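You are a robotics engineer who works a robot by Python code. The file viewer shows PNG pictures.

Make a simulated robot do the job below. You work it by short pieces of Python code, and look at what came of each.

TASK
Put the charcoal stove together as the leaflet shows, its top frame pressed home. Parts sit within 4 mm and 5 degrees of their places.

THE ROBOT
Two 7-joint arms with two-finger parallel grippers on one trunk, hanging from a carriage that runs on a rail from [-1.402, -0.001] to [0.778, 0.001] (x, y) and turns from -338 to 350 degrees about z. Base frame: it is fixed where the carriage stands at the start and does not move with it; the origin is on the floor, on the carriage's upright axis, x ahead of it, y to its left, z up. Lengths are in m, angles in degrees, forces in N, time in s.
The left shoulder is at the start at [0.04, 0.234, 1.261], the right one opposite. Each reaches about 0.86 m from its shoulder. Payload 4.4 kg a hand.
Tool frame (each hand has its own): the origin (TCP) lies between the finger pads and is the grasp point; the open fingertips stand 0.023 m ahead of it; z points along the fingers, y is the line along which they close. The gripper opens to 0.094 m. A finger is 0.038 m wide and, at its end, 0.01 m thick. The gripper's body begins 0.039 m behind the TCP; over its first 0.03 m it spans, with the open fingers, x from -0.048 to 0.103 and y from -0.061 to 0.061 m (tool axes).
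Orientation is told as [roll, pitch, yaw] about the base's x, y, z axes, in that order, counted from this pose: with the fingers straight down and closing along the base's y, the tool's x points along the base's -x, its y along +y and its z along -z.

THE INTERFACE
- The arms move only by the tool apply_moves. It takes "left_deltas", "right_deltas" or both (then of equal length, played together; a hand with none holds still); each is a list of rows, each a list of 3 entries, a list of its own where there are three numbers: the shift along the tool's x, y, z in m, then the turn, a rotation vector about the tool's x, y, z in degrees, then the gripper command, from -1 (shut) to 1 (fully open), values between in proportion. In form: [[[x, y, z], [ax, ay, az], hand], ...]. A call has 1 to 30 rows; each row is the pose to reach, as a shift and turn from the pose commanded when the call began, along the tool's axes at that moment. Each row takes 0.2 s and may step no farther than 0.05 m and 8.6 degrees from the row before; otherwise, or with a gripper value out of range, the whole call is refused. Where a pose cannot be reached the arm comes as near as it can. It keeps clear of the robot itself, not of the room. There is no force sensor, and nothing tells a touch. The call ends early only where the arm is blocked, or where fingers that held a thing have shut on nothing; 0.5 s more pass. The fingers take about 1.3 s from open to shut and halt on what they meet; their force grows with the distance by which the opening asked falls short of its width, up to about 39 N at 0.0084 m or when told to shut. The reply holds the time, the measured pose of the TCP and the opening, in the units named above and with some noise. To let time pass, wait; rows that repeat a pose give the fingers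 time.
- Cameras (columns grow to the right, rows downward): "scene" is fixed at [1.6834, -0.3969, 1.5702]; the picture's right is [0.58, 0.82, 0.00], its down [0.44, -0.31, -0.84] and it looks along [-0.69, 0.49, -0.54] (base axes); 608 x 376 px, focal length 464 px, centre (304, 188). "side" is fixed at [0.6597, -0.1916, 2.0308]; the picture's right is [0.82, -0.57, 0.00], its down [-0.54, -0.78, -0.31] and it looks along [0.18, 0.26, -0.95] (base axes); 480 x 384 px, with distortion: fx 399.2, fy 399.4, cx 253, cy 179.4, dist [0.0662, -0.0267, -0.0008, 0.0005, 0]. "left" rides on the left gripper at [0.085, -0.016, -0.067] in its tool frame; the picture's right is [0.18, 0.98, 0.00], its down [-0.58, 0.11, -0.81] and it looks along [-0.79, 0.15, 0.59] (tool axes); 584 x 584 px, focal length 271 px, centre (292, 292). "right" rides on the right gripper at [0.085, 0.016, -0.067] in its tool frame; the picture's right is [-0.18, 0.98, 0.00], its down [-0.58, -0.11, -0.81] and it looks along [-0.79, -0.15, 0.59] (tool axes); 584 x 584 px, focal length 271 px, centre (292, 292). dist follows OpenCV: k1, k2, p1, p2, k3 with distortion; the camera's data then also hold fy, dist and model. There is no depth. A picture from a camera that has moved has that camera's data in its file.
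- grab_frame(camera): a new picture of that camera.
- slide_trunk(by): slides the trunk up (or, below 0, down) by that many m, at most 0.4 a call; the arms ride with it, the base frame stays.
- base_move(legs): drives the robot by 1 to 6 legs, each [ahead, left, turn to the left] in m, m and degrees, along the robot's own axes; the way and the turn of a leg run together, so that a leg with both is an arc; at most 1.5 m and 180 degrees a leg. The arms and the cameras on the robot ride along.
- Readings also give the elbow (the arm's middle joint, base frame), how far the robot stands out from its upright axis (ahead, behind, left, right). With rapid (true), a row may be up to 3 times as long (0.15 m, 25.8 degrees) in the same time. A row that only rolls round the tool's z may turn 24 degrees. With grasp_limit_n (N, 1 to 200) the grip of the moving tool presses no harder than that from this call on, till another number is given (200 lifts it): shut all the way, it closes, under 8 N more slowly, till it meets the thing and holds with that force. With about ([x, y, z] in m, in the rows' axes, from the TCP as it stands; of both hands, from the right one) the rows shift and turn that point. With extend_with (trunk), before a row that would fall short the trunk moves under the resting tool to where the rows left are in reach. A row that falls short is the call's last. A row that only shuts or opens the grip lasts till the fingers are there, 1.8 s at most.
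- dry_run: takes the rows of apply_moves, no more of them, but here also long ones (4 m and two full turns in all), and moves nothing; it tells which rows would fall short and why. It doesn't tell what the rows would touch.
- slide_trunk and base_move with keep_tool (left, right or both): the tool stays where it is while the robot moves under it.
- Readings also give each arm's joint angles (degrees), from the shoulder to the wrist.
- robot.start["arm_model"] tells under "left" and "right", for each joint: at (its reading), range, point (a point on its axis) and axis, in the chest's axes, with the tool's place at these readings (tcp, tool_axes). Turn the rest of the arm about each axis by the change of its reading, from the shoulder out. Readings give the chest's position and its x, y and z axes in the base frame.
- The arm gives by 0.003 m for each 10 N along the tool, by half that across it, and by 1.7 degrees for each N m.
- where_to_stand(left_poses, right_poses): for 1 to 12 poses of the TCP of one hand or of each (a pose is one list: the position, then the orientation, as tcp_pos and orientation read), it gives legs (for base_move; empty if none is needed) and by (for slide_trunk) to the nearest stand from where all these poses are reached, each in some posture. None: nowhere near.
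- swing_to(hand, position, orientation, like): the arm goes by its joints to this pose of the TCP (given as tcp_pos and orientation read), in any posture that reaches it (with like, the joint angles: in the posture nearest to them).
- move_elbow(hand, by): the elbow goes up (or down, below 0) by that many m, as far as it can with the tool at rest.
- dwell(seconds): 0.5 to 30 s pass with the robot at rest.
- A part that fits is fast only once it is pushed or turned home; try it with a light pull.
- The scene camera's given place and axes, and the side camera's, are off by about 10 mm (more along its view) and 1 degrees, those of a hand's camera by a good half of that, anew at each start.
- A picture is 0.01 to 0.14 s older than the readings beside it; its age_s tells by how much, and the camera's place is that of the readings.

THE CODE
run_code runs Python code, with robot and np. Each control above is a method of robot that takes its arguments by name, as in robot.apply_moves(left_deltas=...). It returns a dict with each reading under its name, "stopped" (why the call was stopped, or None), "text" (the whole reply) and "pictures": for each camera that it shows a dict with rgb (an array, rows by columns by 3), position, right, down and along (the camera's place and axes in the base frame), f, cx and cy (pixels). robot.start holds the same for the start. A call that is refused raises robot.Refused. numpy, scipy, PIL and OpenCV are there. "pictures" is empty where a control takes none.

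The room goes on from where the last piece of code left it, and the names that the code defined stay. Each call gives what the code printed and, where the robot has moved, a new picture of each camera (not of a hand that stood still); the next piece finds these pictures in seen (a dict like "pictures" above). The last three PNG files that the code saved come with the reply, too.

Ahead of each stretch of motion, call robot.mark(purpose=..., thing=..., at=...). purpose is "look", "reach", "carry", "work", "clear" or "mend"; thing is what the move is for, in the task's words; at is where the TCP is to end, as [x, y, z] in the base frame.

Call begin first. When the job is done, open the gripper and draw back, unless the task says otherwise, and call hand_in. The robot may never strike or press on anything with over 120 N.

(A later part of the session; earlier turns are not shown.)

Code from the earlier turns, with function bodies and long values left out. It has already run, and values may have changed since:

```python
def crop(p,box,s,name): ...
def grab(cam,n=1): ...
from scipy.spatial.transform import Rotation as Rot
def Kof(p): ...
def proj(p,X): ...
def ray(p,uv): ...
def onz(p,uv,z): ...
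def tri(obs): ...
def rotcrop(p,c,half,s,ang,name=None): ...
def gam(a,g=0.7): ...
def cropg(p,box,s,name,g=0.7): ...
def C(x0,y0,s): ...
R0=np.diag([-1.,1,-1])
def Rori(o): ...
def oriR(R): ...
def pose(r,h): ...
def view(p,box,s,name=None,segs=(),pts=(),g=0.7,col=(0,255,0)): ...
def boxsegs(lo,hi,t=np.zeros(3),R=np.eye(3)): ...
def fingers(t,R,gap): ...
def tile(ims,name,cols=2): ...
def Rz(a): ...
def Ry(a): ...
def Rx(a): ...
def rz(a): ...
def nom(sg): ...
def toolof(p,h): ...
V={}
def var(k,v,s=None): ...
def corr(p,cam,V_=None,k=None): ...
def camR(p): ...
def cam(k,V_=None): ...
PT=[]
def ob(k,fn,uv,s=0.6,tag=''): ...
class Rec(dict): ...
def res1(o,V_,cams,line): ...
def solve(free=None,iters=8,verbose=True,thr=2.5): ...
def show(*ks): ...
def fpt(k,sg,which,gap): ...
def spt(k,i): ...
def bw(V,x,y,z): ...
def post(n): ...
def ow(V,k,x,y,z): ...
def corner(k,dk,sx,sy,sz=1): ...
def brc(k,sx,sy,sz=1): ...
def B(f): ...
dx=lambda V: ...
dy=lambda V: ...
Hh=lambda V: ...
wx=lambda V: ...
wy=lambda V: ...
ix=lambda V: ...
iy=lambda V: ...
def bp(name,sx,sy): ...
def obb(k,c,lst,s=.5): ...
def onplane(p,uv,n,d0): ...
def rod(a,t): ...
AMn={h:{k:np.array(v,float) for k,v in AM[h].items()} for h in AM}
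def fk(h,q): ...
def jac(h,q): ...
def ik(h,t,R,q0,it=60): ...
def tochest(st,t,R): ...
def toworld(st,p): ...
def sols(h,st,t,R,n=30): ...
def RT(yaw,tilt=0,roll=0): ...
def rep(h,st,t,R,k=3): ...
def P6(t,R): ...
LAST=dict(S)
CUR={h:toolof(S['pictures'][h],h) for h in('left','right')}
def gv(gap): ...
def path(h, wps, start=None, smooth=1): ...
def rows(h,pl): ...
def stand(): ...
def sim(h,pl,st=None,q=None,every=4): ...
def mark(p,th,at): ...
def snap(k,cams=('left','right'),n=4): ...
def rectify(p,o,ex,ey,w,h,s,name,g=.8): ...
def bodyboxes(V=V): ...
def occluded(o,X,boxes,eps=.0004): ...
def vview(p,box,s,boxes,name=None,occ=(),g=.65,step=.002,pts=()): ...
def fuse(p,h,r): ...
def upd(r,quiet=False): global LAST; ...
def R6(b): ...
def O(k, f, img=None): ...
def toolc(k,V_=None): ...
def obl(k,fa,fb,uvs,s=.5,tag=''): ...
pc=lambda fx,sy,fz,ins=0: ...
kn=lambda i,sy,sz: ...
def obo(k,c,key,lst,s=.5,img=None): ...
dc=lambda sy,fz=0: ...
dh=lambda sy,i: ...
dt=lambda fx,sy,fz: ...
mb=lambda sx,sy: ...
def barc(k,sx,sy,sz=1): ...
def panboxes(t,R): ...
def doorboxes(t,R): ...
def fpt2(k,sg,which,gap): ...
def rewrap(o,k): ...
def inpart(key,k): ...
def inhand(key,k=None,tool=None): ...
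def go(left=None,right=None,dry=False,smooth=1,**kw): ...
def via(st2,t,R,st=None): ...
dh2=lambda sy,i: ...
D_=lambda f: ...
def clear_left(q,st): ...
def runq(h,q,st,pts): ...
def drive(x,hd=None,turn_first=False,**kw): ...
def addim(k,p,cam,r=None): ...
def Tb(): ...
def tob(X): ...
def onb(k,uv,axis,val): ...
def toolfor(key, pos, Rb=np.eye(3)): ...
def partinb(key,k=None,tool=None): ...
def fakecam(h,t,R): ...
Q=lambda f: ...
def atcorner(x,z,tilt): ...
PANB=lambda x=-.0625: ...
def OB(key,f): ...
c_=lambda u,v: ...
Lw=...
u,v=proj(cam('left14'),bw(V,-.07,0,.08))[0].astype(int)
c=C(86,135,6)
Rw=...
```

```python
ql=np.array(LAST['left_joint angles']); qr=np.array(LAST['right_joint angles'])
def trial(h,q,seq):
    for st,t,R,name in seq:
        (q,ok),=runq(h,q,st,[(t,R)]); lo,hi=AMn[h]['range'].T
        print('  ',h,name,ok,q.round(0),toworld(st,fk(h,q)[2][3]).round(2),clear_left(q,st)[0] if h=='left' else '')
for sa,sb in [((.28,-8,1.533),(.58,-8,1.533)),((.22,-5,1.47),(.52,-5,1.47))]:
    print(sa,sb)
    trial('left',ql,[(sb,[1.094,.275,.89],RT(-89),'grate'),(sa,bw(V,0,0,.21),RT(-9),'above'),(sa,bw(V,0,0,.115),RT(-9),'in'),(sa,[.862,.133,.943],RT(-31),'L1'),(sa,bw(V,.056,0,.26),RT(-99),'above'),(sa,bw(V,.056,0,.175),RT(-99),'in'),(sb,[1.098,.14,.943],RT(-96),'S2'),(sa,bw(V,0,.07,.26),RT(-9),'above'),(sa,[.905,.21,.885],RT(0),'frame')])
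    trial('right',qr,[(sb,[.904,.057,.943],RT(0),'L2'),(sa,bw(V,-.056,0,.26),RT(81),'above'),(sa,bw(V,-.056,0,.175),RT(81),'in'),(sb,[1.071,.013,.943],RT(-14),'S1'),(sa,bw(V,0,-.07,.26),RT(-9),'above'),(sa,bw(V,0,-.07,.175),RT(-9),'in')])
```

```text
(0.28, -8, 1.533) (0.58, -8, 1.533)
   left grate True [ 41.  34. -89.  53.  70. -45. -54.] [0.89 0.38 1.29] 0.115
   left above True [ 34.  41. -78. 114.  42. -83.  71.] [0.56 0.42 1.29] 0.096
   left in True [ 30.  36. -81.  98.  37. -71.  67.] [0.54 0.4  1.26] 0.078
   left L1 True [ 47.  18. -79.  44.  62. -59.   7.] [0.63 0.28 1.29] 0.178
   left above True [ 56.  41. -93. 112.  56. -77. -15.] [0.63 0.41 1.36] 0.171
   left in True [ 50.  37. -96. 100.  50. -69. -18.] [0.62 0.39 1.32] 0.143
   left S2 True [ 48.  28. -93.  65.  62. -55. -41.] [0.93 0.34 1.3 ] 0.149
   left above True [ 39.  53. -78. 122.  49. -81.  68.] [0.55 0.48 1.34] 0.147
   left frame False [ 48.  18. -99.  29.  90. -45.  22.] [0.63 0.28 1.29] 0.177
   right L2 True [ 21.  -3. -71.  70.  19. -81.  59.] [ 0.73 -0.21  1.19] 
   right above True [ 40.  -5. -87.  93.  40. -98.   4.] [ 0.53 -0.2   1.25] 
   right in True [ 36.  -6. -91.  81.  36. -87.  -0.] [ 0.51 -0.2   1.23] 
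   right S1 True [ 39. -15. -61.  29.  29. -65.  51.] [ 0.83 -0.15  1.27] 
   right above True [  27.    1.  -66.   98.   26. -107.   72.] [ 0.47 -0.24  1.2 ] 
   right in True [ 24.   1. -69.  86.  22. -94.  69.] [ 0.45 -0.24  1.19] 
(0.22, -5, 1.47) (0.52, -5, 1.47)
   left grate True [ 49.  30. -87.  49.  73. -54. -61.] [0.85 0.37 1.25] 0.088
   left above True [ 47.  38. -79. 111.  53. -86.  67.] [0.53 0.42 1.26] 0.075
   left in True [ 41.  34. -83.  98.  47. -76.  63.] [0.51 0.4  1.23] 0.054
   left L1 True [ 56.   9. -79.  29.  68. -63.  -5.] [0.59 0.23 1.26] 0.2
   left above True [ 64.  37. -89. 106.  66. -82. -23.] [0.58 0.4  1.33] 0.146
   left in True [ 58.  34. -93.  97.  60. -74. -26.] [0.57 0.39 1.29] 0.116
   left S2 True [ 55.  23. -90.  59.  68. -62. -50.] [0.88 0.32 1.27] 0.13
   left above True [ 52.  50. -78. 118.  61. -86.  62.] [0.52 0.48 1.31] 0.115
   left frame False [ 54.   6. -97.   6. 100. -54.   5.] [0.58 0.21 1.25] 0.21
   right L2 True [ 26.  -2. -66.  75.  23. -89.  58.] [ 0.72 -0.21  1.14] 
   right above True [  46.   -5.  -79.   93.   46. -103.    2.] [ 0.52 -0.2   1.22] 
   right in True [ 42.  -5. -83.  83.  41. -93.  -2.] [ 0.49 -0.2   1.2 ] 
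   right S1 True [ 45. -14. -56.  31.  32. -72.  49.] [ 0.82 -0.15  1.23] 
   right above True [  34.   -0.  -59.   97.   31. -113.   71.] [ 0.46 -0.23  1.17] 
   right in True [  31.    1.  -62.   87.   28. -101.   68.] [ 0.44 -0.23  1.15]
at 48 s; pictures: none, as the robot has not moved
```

```python
t,R=CUR['right']; Rb=Tb()[1]
Rw=[(t+[0,0,-.001],R,1),(None,None,1,gv(.036))]
mark('clear','door',[.44,.05,1.06])
go(right=Rw,smooth=0)
Rw=[(t+Rb@[-.035,0,.03],R,3),([.44,.05,1.06],RT(8,4),7)]
go(right=Rw,dry=True)
go(right=Rw); snap(16,('left','right'))
DOORB=lambda:doorboxes(bw(V,-.0684,0,.0752),Tb()[1])
u,v=proj(cam('right16'),bw(V,-.07,0,.08))[0].astype(int); print(u,v)
vview(cam('right16'),(u-110,v-100,u+110,v+120),5.5,bodyboxes()+DOORB(),'a.png',step=.005,g=.5)
```

```text
t 49.0 stopped None base [0.094, 0.0015, 3.5] chest [0.0978, 0.0005, 1.5323]
right aim [0.5356 0.1249 0.9247] [  0.1 -30.2  -8.9] meas-aim mm [ 0.2 -0.1  0.9] deg [ 0.09 -0.06 -0.09] gap 0.0363 
    q [27.2, -11.6, -71.7, 45.7, -8.9, -61.9, 87.6] elbow [0.3178, -0.118, 1.2135]
right 11 max step 0.021 4.4
   right 3 True [0.497 0.125 0.963] [ 24.  -6. -72.  65.  -8. -74.  85.] [ 0.3  -0.16  1.2 ]
   right 7 True [0.462 0.079 1.023] [ 23.   5. -68.  89.  10. -89.  69.] [ 0.31 -0.23  1.19]
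   right 10 True [0.44 0.05 1.06] [ 23.   9. -65.  99.  22. -98.  62.] [ 0.31 -0.26  1.19]
every row is in reach
t 51.6 stopped None base [0.094, 0.0015, 3.5] chest [0.0979, 0.0005, 1.5319]
right aim [0.44 0.05 1.06] [ 0. -4.  8.] meas-aim mm [-0.2 -0.8  0.8] deg [ 0.11 -0.4  -0.31] gap 0.0363 
    q [22.9, 9.3, -65.4, 99.3, 21.0, -97.9, 62.6] elbow [0.3118, -0.2543, 1.1913]
362 241
at 52 s; pictures: scene, right, side, a.png
```

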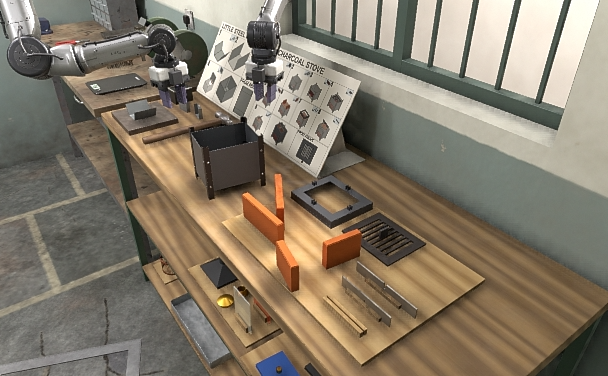

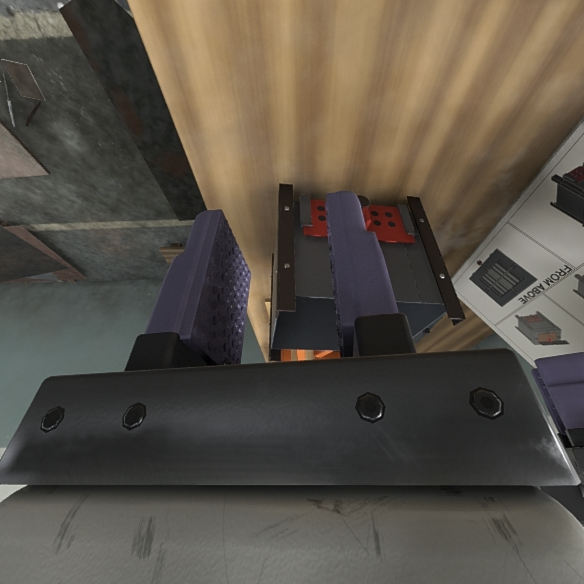

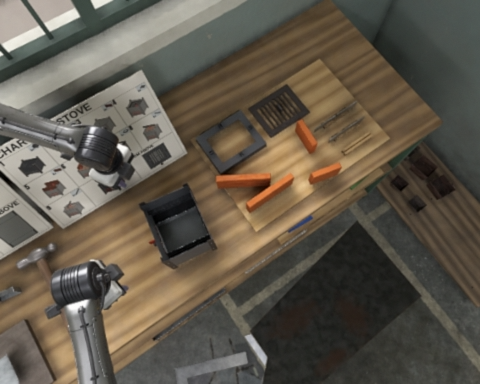

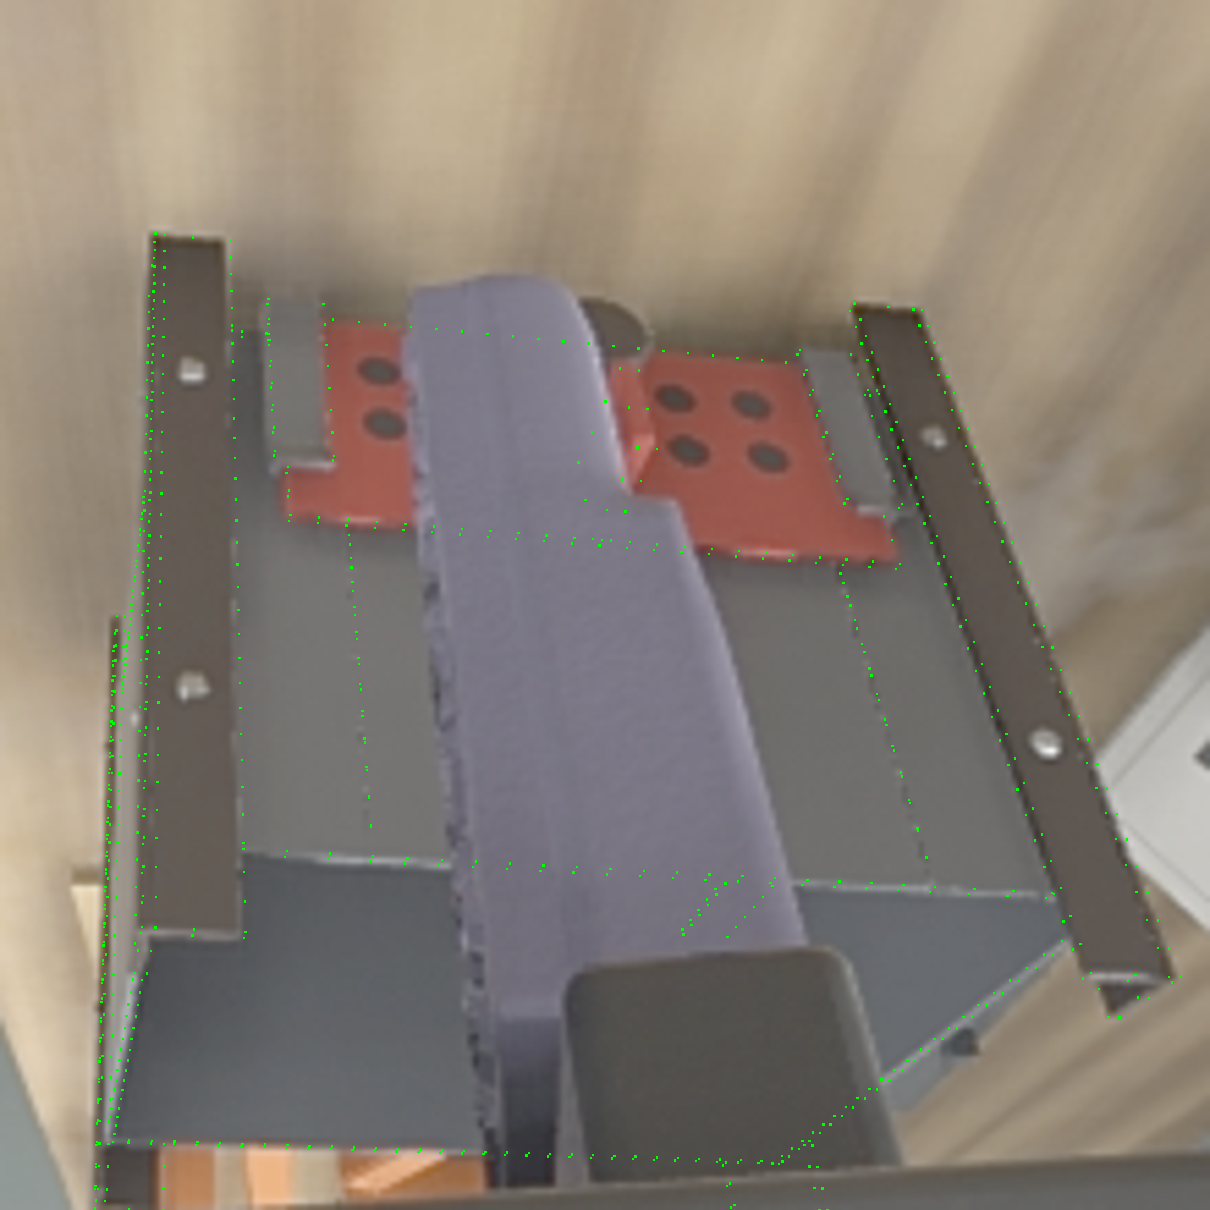

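```python
mark('reach','grate and long brick',[1.094,.275,.89])
drive(.60,-8,turn_first=True)
Lw=[([V['gr'][0],V['gr'][1],.985],RT(V['gr'][2]-90),7,gv(.05))]
Rw=[([V['L2'][0],V['L2'][1],1.02],RT(V['L2'][2]),7,gv(.045))]
go(Lw,Rw); snap(17,('left','right'))
def zmat(): return V['zb'][0]+V['zm'][0]
def onmat(k): return np.array([V[k][0],V[k][1],zmat()]),rz(V[k][2])
def brickbox(k,t,R): b=V['brd']; L_=b[0 if k[0]=='L' else 1]; return [(np.array([-L_,-b[2],0]),np.array([L_,b[2],b[3]]),t,R)]
def gratebox(t,R): g=V['grd']; return [(np.array([-g[0],-g[1],0]),g,t,R)]
vview(cam('left17'),(130,60,450,340),4.3,gratebox(*onmat('gr')),'a.png',step=.005,g=.5)
vview(cam('right17'),(200,0,584,345),3.6,brickbox('L2',*onmat('L2'))+brickbox('L1',*onmat('L1')),'b.png',step=.005,g=.7)
```

```text
left [1.1405 0.1672 1.0695] [ -0.16   0.08 -69.21] read [1.1409, 0.1679, 1.0693] gap 0.0268 
    q [54.2, 40.7, -85.5, 86.7, 63.2, -70.2, -11.3] elbow [0.9568, 0.4077, 1.3563]
right [ 0.9529 -0.0198  1.0607] [-0.   -4.43 -3.92] read [0.9531, -0.0187, 1.0603] gap 0.0363 
    q [22.9, 9.2, -65.4, 99.2, 21.0, -97.9, 62.7] elbow [0.7624, -0.2936, 1.1932]
t 55.5 stopped None base [0.6083, 0.0035, -8.5] chest [0.6063, 0.0022, 1.5331]
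t 57.6 stopped None base [0.6087, 0.0035, -8.5] chest [0.6067, 0.0021, 1.5331]
left aim [1.0941 0.2746 0.985 ] [  0.    0.  -89.1] meas-aim mm [0.2 0.6 2. ] deg [-0.3  -0.11 -0.13] gap 0.0493 
    q [45.9, 49.3, -89.4, 82.8, 62.1, -54.9, -38.6] elbow [0.9092, 0.4589, 1.3457]
right aim [0.9012 0.0569 1.02  ] [-0.   0.   0.4] meas-aim mm [-0.5  0.2 -0.9] deg [ 0.16 -0.22  0.23] gap 0.0454 
    q [18.9, 0.7, -71.2, 89.8, 18.1, -94.9, 62.9] elbow [0.747, -0.2307, 1.1787]
at 58 s; pictures: scene, right, left, side, a.png, b.png
```

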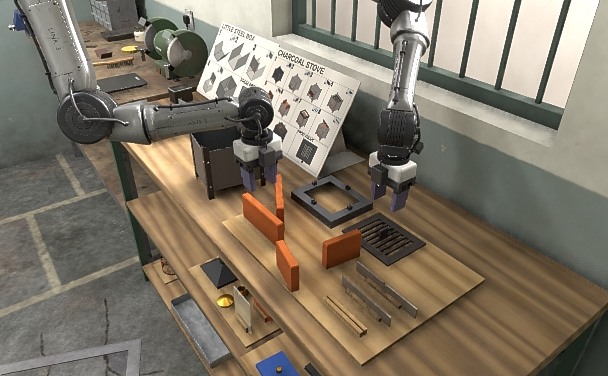

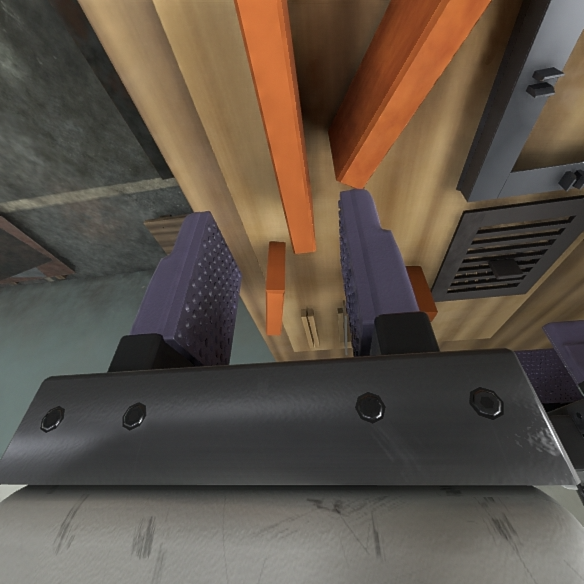

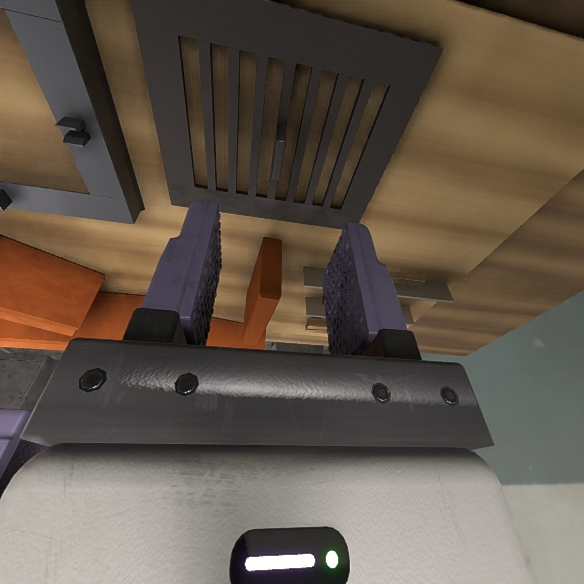

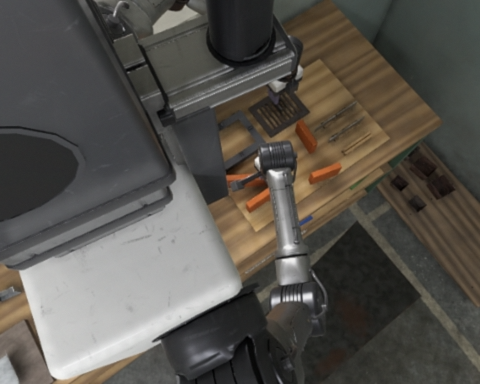

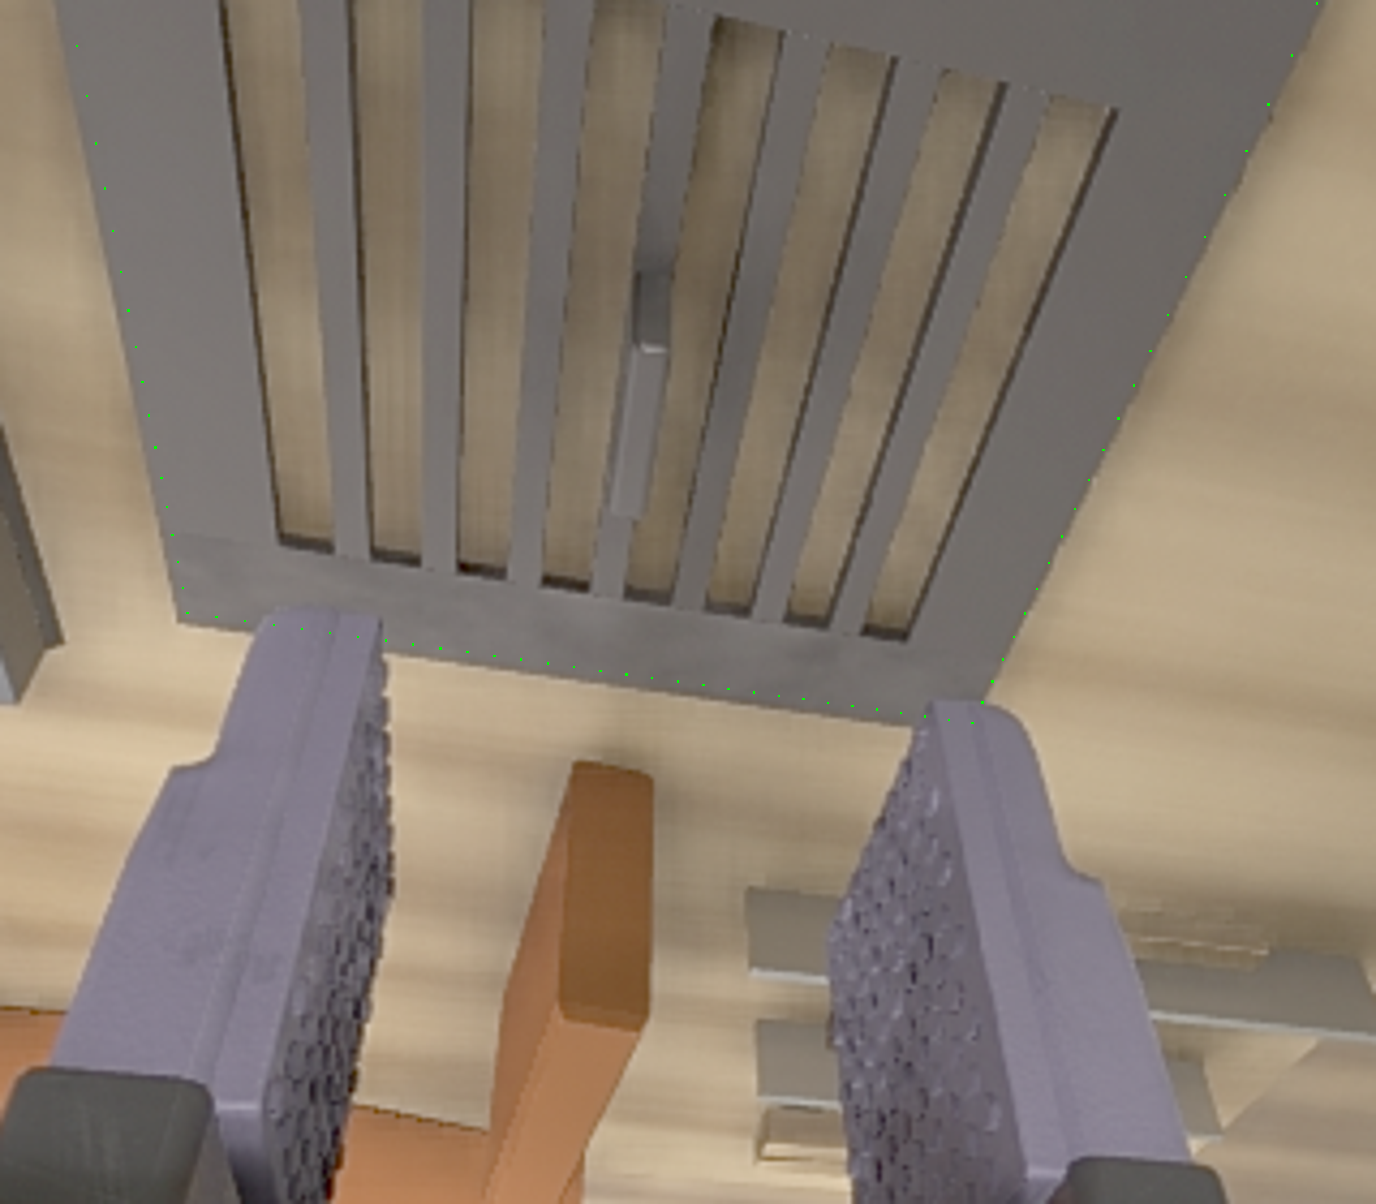

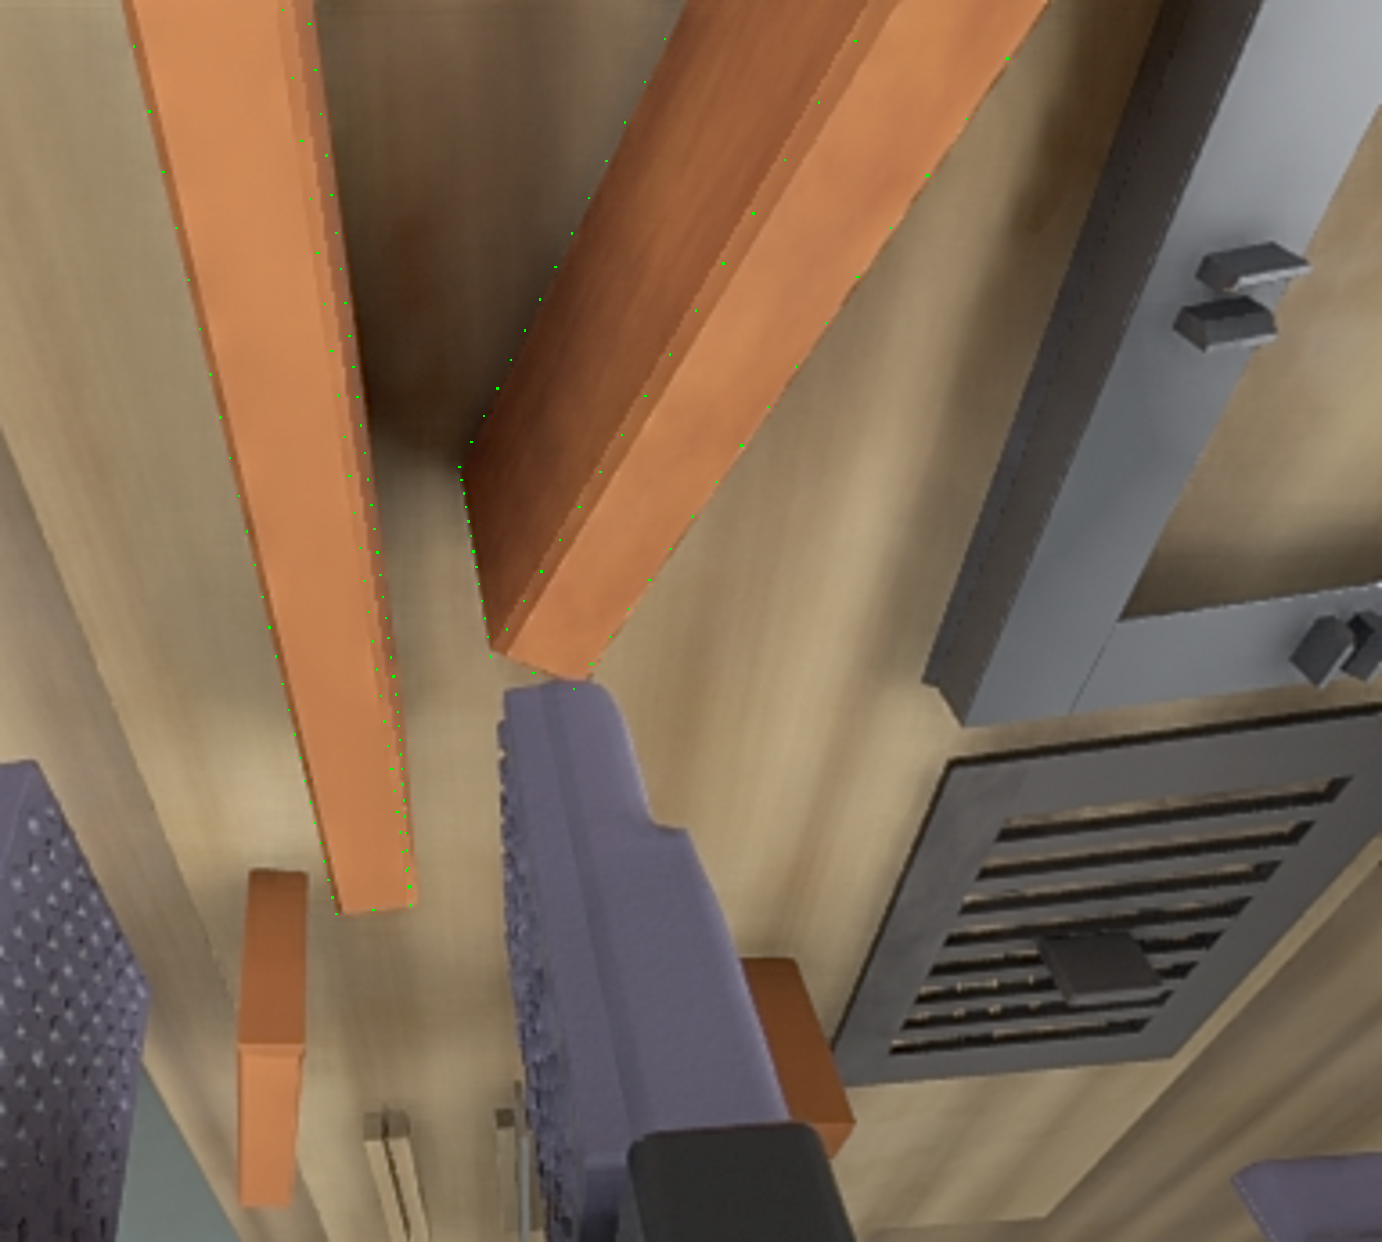

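```python
view(cam('left17'),(0,0,200,345),4,'a.png',g=.5)
tile([view(cam('left17'),(370,20,470,120),7,g=.5),view(cam('left17'),(150,0,250,100),7,g=.5)],'b.png')
```

```text
at 58 s; pictures: a.png, b.png
```

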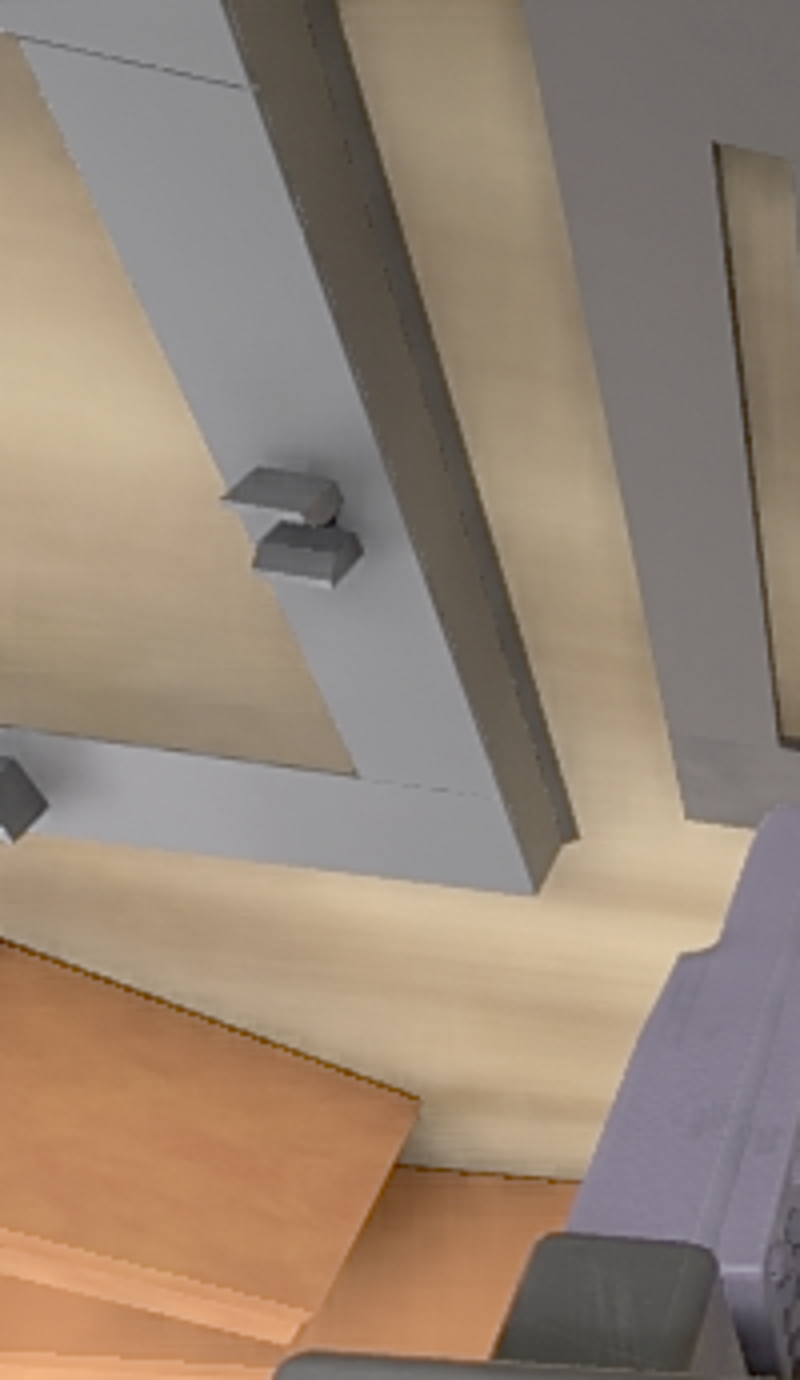

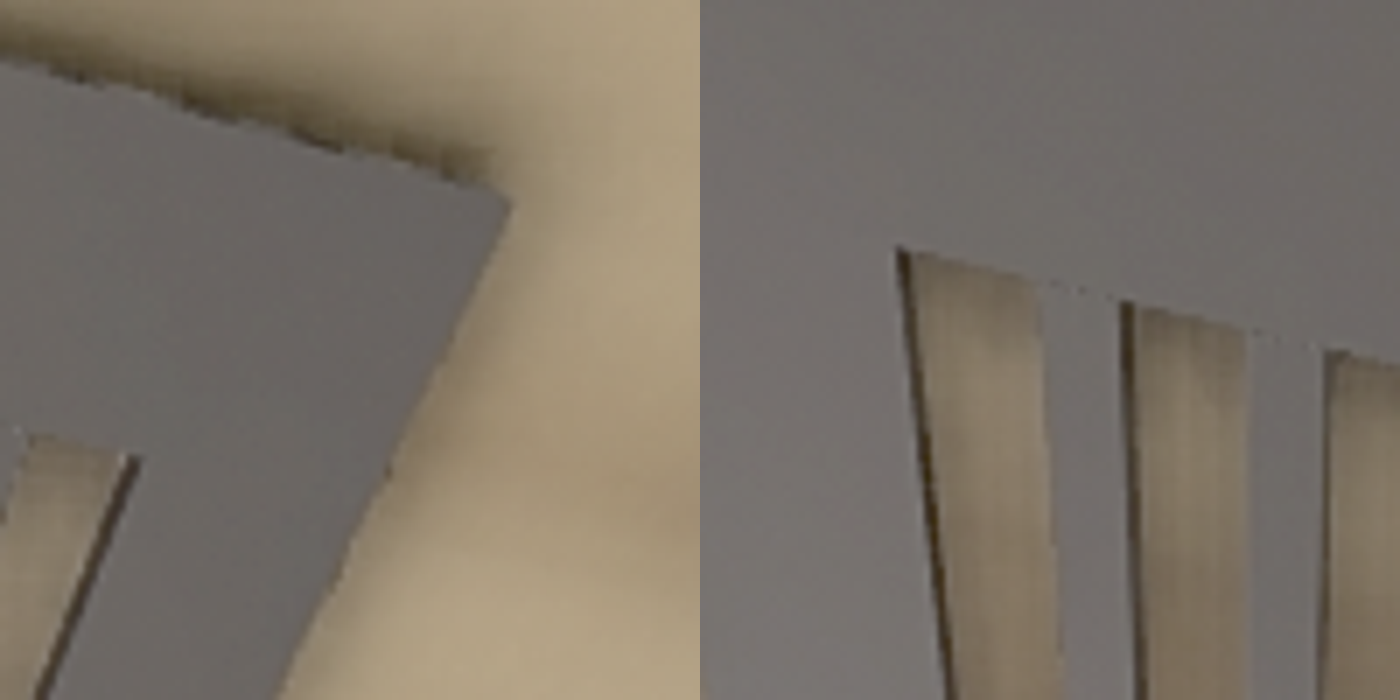

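```python
var('gri',[.055,.042]); var('gtab',[.0025,.015,.022]); var('fri',[.06,.046]); var('flare',[.002,.005]); var('cham',[.002,.003],.002)
def M(k,f): return lambda V:ow(V,k,*f(V))
gi=lambda sx,sy:(lambda V:(sx*V['gri'][0],sy*V['gri'][1],V['grd'][2]))
go_=lambda sx,sy,sz=1:(lambda V:(sx*V['grd'][0],sy*V['grd'][1],sz*V['grd'][2]))
gt=lambda sx,sy,sz:(lambda V:(sx*V['gtab'][0],sy*V['gtab'][1],V['grd'][2]+sz*V['gtab'][2]))
fi=lambda sx,sy:(lambda V:(sx*V['fri'][0],sy*V['fri'][1],V['frd'][2]))
fo=lambda sx,sy:(lambda V:(sx*V['frd'][0],sy*V['frd'][1],V['frd'][2]))
def bk(k,sx,sy,lev):
    def f(V):
        b=V['brd'];cw,ch=V['cham']
        return (sx*b[0 if k[0]=='L' else 1],sy*(b[2]-cw*(lev in(0,3))),[0,ch,b[3]-ch,b[3]][lev])
    return f
def obm(k,c,key,lst,s=.5):
    for i,(f,uv) in enumerate(lst): ob(k,M(key,f),c(*uv),s,f'{key}#{i}')
ca=C(130,60,4.3); cb=C(0,0,4); cr=C(200,0,3.6)
obm('left17',C(370,20,7),'gr',[(go_(1,1),(514,203)),(gi(1,1),(143,457))]); obm('left17',C(150,0,7),'gr',[(gi(-1,1),(195,246))])
obm('left17',ca,'gr',[(go_(-1,-1),(177,622)),(gi(-1,-1),(277,546)),(gi(1,-1),(908,642)),(gt(0,1,0),(653,270)),(gt(0,1,1),(650,346)),(gt(0,-1,1),(622,518))])
obl('left17',M('gr',go_(-1,-1)),M('gr',go_(-1,1)),[cb(522,0)])
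obm('right17',cr,'gr',[(go_(-1,-1),(950,772)),(go_(-1,-1,0),(946,760)),(go_(1,1),(1172,1056)),(gi(-1,1),(1352,776)),(gi(1,-1),(888,1055)),(gi(1,1),(1143,1032)),(gt(-1,-1,0),(1038,937)),(gt(-1,1,0),(1128,931)),(gt(-1,-1,1),(1068,1000)),(gt(-1,1,1),(1163,990))])
obm('left17',cb,'fr',[(fo(1,-1),(537,895)),(fi(1,-1),(357,777)),(fi(1,1),(20,38)),(lambda V:(V['frd'][0]+V['flare'][0],-V['frd'][1],0),(580,837)),(lambda V:(V['frd'][0],-V['frd'][1],V['flare'][1]),(562,843))])
obm('right17',cr,'fr',[(fo(1,-1),(965,727)),(fi(1,-1),(1119,622)),(lambda V:(V['frd'][0],-V['frd'][1]-V['flare'][0],0),(921,684)),(lambda V:(V['frd'][0],-V['frd'][1],V['flare'][1]),(937,686))])
obl('left17',M('fr',fo(1,-1)),M('fr',fo(1,1)),[cb(221,0)]); obl('right17',M('fr',fo(1,-1)),M('fr',fo(-1,-1)),[cr(1264,0)]); obl('right17',M('fr',fi(1,-1)),M('fr',fi(-1,-1)),[cr(1380,103)])
def bl(k,key,sy,lev,uvs,W=M): obl(k,W(key,bk(key,-1,sy,lev)),W(key,bk(key,1,sy,lev)),uvs,.5,key+'l')
obm('right17',cr,'L2',[(bk('L',1,-1,3),(340,915)),(bk('L',1,1,3),(408,907))])
bl('right17','L2',-1,2,[cr(123,0)]);bl('right17','L2',-1,3,[cr(133,0)]);bl('right17','L2',1,3,[cr(276,0)]);bl('right17','L2',1,2,[cr(294,0)])
obm('right17',cr,'L1',[(bk('L',1,-1,3),(507,655)),(bk('L',1,1,3),(585,682)),(bk('L',1,-1,2),(492,648)),(bk('L',1,-1,1),(461,480))])
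bl('right17','L1',-1,3,[cr(898,0)]);bl('right17','L1',-1,2,[cr(868,0)])
obm('left17',cb,'L1',[(bk('L',1,1,1),(420,1102)),(bk('L',1,1,2),(313,1313)),(bk('L',1,-1,3),(291,1346))])
obm('left17',ca,'S2',[(bk('S',1,1,1),(570,772)),(bk('S',1,-1,1),(654,782)),(bk('S',1,1,2),(559,1003)),(bk('S',1,-1,2),(649,1015)),(bk('S',1,1,3),(566,1018)),(bk('S',1,-1,3),(640,1030))])
obm('right17',cr,'S1',[(bk('S',-1,-1,1),(249,876)),(bk('S',-1,1,1),(308,878)),(bk('S',-1,-1,2),(238,1041)),(bk('S',-1,1,2),(305,1042)),(bk('S',1,-1,3),(243,1206)),(bk('S',1,1,3),(288,1206))])
PT[:]=[(o[0],o[1],o[2],1.2,o[4]) if (o[4][:2] in('L1','L2','S1','S2') and '#' not in o[4]) else o for o in PT]
solve(thr=3); show('zb','zm','gr','grd','gri','gtab','fr','frd','fri','flare','L1','L2','S1','S2','brd','cham','ledge','i_left17','i_right17')
```

```text
rms 0.74 1086
  big left10 ob-1,-1 [ 1.7 -0.5]
  big right11 gto-1,-1 [ 1.4 -0.7]
  big left13 pby-1,1 [1.6 0. ]
  big right17 L1#1 [-1.5  1.5]
zb [0.8507] +- [0.0004]
zm [0.0076] +- [0.0002]
gr [1.0938 0.275  0.8464] +- [0.0004 0.0005 0.1073]
grd [0.0784 0.0631 0.0052] +- [0.0002 0.0002 0.0004]
gri [0.0583 0.0434] +- [0.0002 0.0002]
gtab [0.0009 0.0129 0.0238] +- [0.0005 0.0002 0.0004]
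fr [0.9038 0.2679 0.662 ] +- [0.0005 0.0004 0.1146]
frd [0.0853 0.0699 0.0205] +- [0.0004 0.0002 0.0003]
fri [0.0621 0.0465] +- [0.0004 0.0002]
flare [0.0025 0.0036] +- [0.0003 0.0005]
L1 [  0.8591   0.1335 -30.8573] +- [0.0005 0.0004 0.1869]
L2 [0.901  0.0569 0.3629] +- [0.0006 0.0004 0.1362]
S1 [  1.071    0.0141 -13.1046] +- [0.0008 0.0006 0.3173]
S2 [ 1.0978  0.1413 84.402 ] +- [0.0009 0.0007 1.0197]
brd [0.0787 0.0444 0.009  0.0687] +- [0.0003 0.0004 0.0001 0.0004]
cham [0.0016 0.0031] +- [0.0001 0.0002]
ledge [0.0836 0.0121] +- [0.0006 0.0004]
i_left17 [ 0.0004 -0.0022  0.0009  0.0883  0.0495  0.0076] +- [0.0005 0.0005 0.0006 0.0857 0.0786 0.0757]
i_right17 [-0.0005 -0.0007 -0.0001  0.0505  0.0189  0.0261] +- [0.0005 0.0005 0.0006 0.0791 0.074  0.0762]
at 58 s; pictures: none, as the robot has not moved
```

```python
CUR['left']=toolc('left17'); CUR['right']=toolc('right17')
tg,Rg=onmat('gr'); gL=tg+[0,0,V['grd'][2]+.026]; RL=RT(V['gr'][2]-90)
tb,Rb_=onmat('L2'); gR=tb+[0,0,V['brd'][3]-.0115+.0228]; RR=RT(V['L2'][2])
mark('reach','grate and long brick',gL)
go([(gL+[0,0,.03],RL,3,gv(.024)),(gL,RL,3)],[(gR+[0,0,.025],RR,3,gv(.026)),(gR,RR,3)])
snap(18,('left','right'))
vview(cam('left18'),(0,100,584,370),2.6,gratebox(*onmat('gr')),'a.png',step=.005,g=.5)
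vview(cam('right18'),(150,0,450,370),3.2,brickbox('L2',*onmat('L2'))+brickbox('L1',*onmat('L1')),'b.png',step=.005,g=.7)
```

```text
t 59.2 stopped None base [0.6087, 0.0035, -8.5] chest [0.6067, 0.0022, 1.5332]
left aim [1.0938 0.275  0.8895] [  0.    0.  -89.2] meas-aim mm [ 0.1 -0.1  1.6] deg [ 0.38  0.22 -0.04] gap 0.0237 
    q [40.4, 37.9, -90.7, 60.9, 65.2, -45.3, -47.1] elbow [0.9103, 0.4019, 1.2943]
right aim [0.901  0.0569 0.9383] [0.  0.  0.4] meas-aim mm [1.7 1.2 0.7] deg [-0.32  0.18 -0.16] gap 0.0263 
    q [18.1, -1.8, -73.0, 73.6, 17.0, -81.5, 61.0] elbow [0.7396, -0.214, 1.1816]
at 59 s; pictures: scene, right, left, side, a.png, b.png
```

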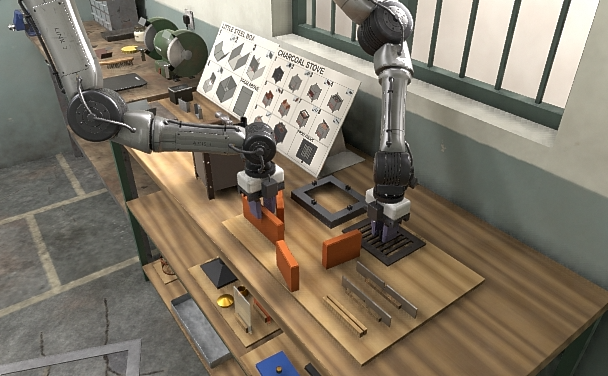

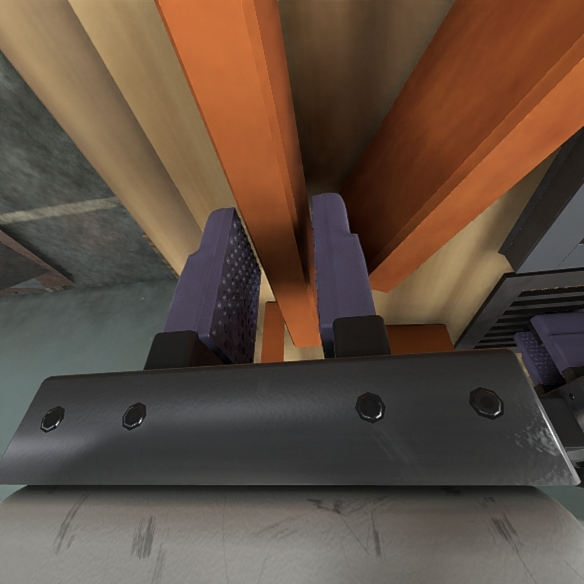

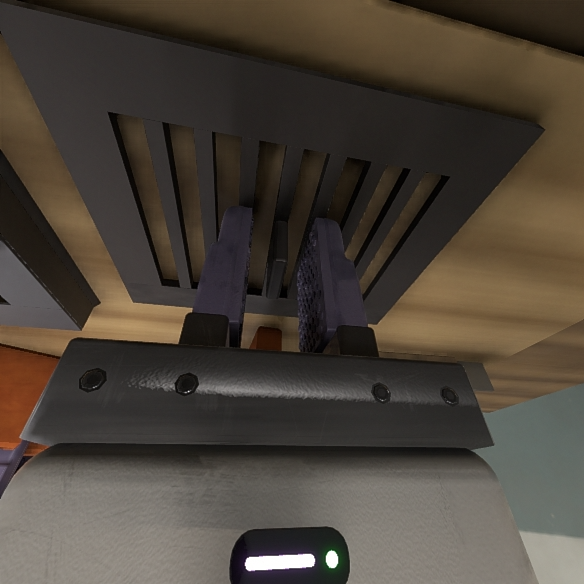

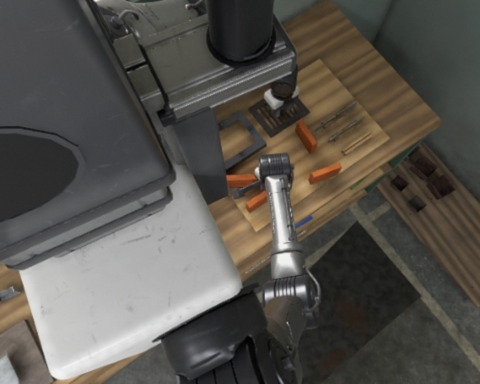

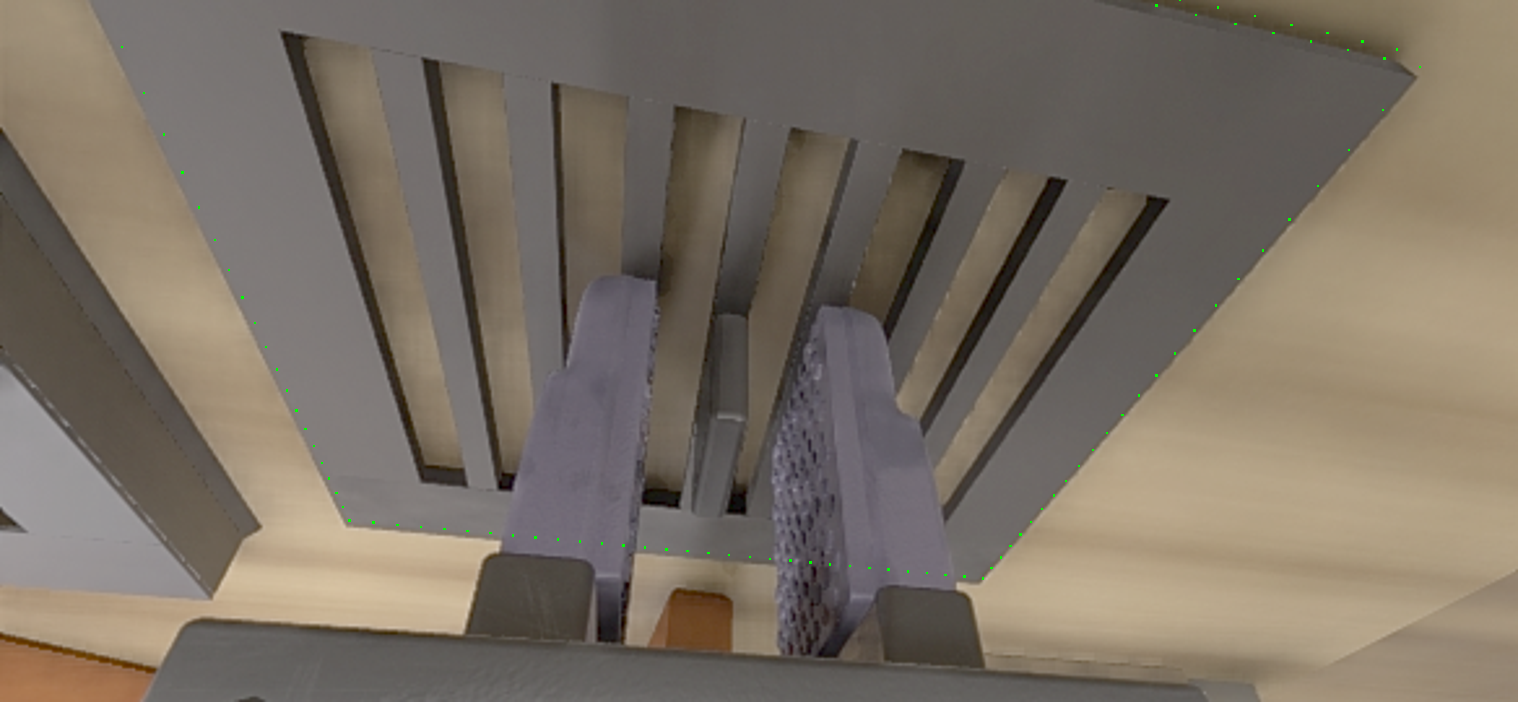

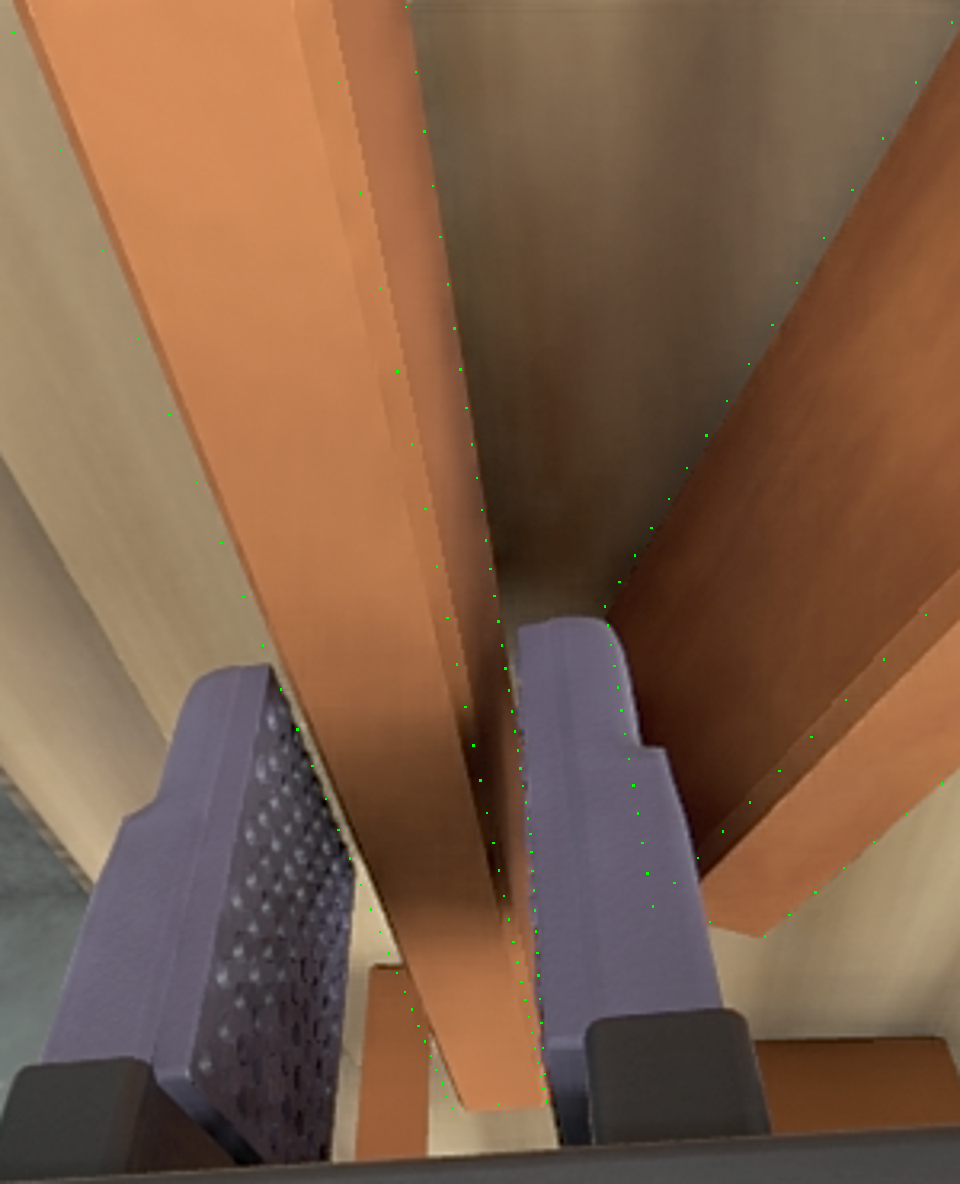

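```python
c=C(0,100,2.6)
obm('left18',c,'gr',[(go_(1,1),(1418,76)),(go_(1,1,0),(1399,62)),(go_(-1,-1),(344,526)),(go_(1,-1),(982,584)),(gi(-1,1),(280,30)),(gi(1,1),(1170,200)),(gi(-1,-1),(419,483))],.6)
obm('left18',c,'fr',[(fo(1,-1),(213,599)),(fi(1,-1),(27,532))],.6)
c=C(150,0,3.2)
obm('right18',c,'L2',[(bk('L',1,-1,3),(465,1112))]); obm('right18',c,'L1',[(bk('L',1,1,3),(761,938))])
bl('right18','L2',-1,2,[c(12,0)]);bl('right18','L2',-1,3,[c(24,0)]);bl('right18','L2',1,3,[c(291,0),c(430,610)]);bl('right18','L2',1,2,[c(331,0)])
solve(verbose=False); show('gr','grd','gri','L2','brd','cham','i_left18','i_right18')
def rel(key,k): t,R=toolc(k); t0,R_=onmat(key); return R_.T@(t-t0),oriR(R_.T@R)
print(rel('gr','left18'),rel('L2','right18'))
def sethand(name,key,k,s):
    t,R=toolc(k); t0,R_=onmat(key); Rh=R@R0; var(name,np.r_[Rh.T@(t0-t),Rot.from_matrix(Rh.T@R_).as_euler('xyz',degrees=True)],np.array(s)); print(name,V[name])
sethand('grh','gr','left18',[.001,.001,.001,1,1,1]); sethand('L2h','L2','right18',[.0007,.001,.0007,.3,1,.5])
CUR['left']=toolc('left18'); CUR['right']=toolc('right18')
go([(None,None,1,-1),(None,None,1)],[(None,None,1,-1),(None,None,1)],smooth=0)
SA=(.30,stand()[1],stand()[2]); by=V['body'][2]
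tl,Rl=via(SA,bw(V,0,0,.215),RT(by)); tr,Rr=via(SA,[.585,-.10,1.10],RT(45))
l0=CUR['left'][0]; r0=CUR['right'][0]
Lw=[(l0+[0,0,.012],None,2),(l0+[-.01,-.01,.12],RT(-75),5),(tl,Rl,10)]
Rw=[(r0+[0,0,.012],None,2),(r0+[0,-.012,.09],None,4),(tr,Rr,8)]
mark('carry','grate and long brick',tl)
go(Lw,Rw); snap(19,('left','right','scene'))
```

```text
gr [1.0936 0.275  0.7844] +- [0.0004 0.0004 0.0881]
grd [0.0786 0.0633 0.0047] +- [0.0002 0.0002 0.0003]
gri [0.0584 0.0433] +- [0.0002 0.0001]
L2 [0.901  0.0569 0.4925] +- [0.0005 0.0004 0.109 ]
brd [0.0787 0.0444 0.0091 0.0685] +- [0.0003 0.0004 0.0001 0.0003]
cham [0.0017 0.003 ] +- [0.0001 0.0002]
i_left18 [ 0.0004 -0.0013  0.0001  0.0315  0.0194 -0.0211] +- [0.0004 0.0004 0.0005 0.0873 0.0808 0.0716]
i_right18 [-0.0002 -0.0006  0.0009 -0.0087 -0.0681  0.0596] +- [0.0004 0.0004 0.0007 0.093  0.0893 0.0926]
(array([0.0005, 0.0007, 0.0313]), array([ -0.2247,   0.4161, -89.9527])) (array([0.002 , 0.0008, 0.0794]), array([-0.3125,  0.1722, -0.3761]))
grh [ 0.001  -0.0003 -0.0313 -0.4159 -0.2251 89.9527]
L2h [-0.0018 -0.0004 -0.0794  0.3113 -0.1743  0.3751]
t 60.4 stopped None base [0.6087, 0.0035, -8.5] chest [0.6067, 0.0022, 1.5332]
left aim [1.0941 0.2757 0.8899] [ -0.2   0.4 -89.2] meas-aim mm [-0.4 -1.   1.2] deg [-0.03 -0.11 -0.07] gap 0.0056 
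    q [40.3, 38.0, -90.7, 61.1, 65.0, -45.2, -47.0] elbow [0.9103, 0.4019, 1.2943]
right aim [0.903  0.0577 0.9381] [-0.3  0.2  0.1] meas-aim mm [-0.3  0.4  1.2] deg [0.01 0.01 0.11] gap 0.0178 
    q [18.1, -1.7, -72.9, 73.6, 17.0, -81.5, 61.0] elbow [0.7396, -0.214, 1.1816]
t 64.5 stopped None base [0.6087, 0.0035, -8.5] chest [0.6065, 0.0023, 1.5328]
left aim [0.9421 0.1093 1.0659] [ 0.   0.  -9.1] meas-aim mm [-2.4  1.5  1.6] deg [-0.19 -0.01  0.03] gap 0.0056 
    q [32.6, 41.8, -78.2, 118.1, 40.1, -84.6, 73.4] elbow [0.8803, 0.4273, 1.2837]
right aim [ 0.8937 -0.1     1.1   ] [ 0.  0. 45.] meas-aim mm [-1.9 -1.4  1.7] deg [ 0.22 -0.1   0.14] gap 0.0178 
    q [29.9, 26.8, -74.5, 119.1, 36.3, -99.1, 26.3] elbow [0.7702, -0.4034, 1.2376]
at 64 s; pictures: scene, right, left, side
```

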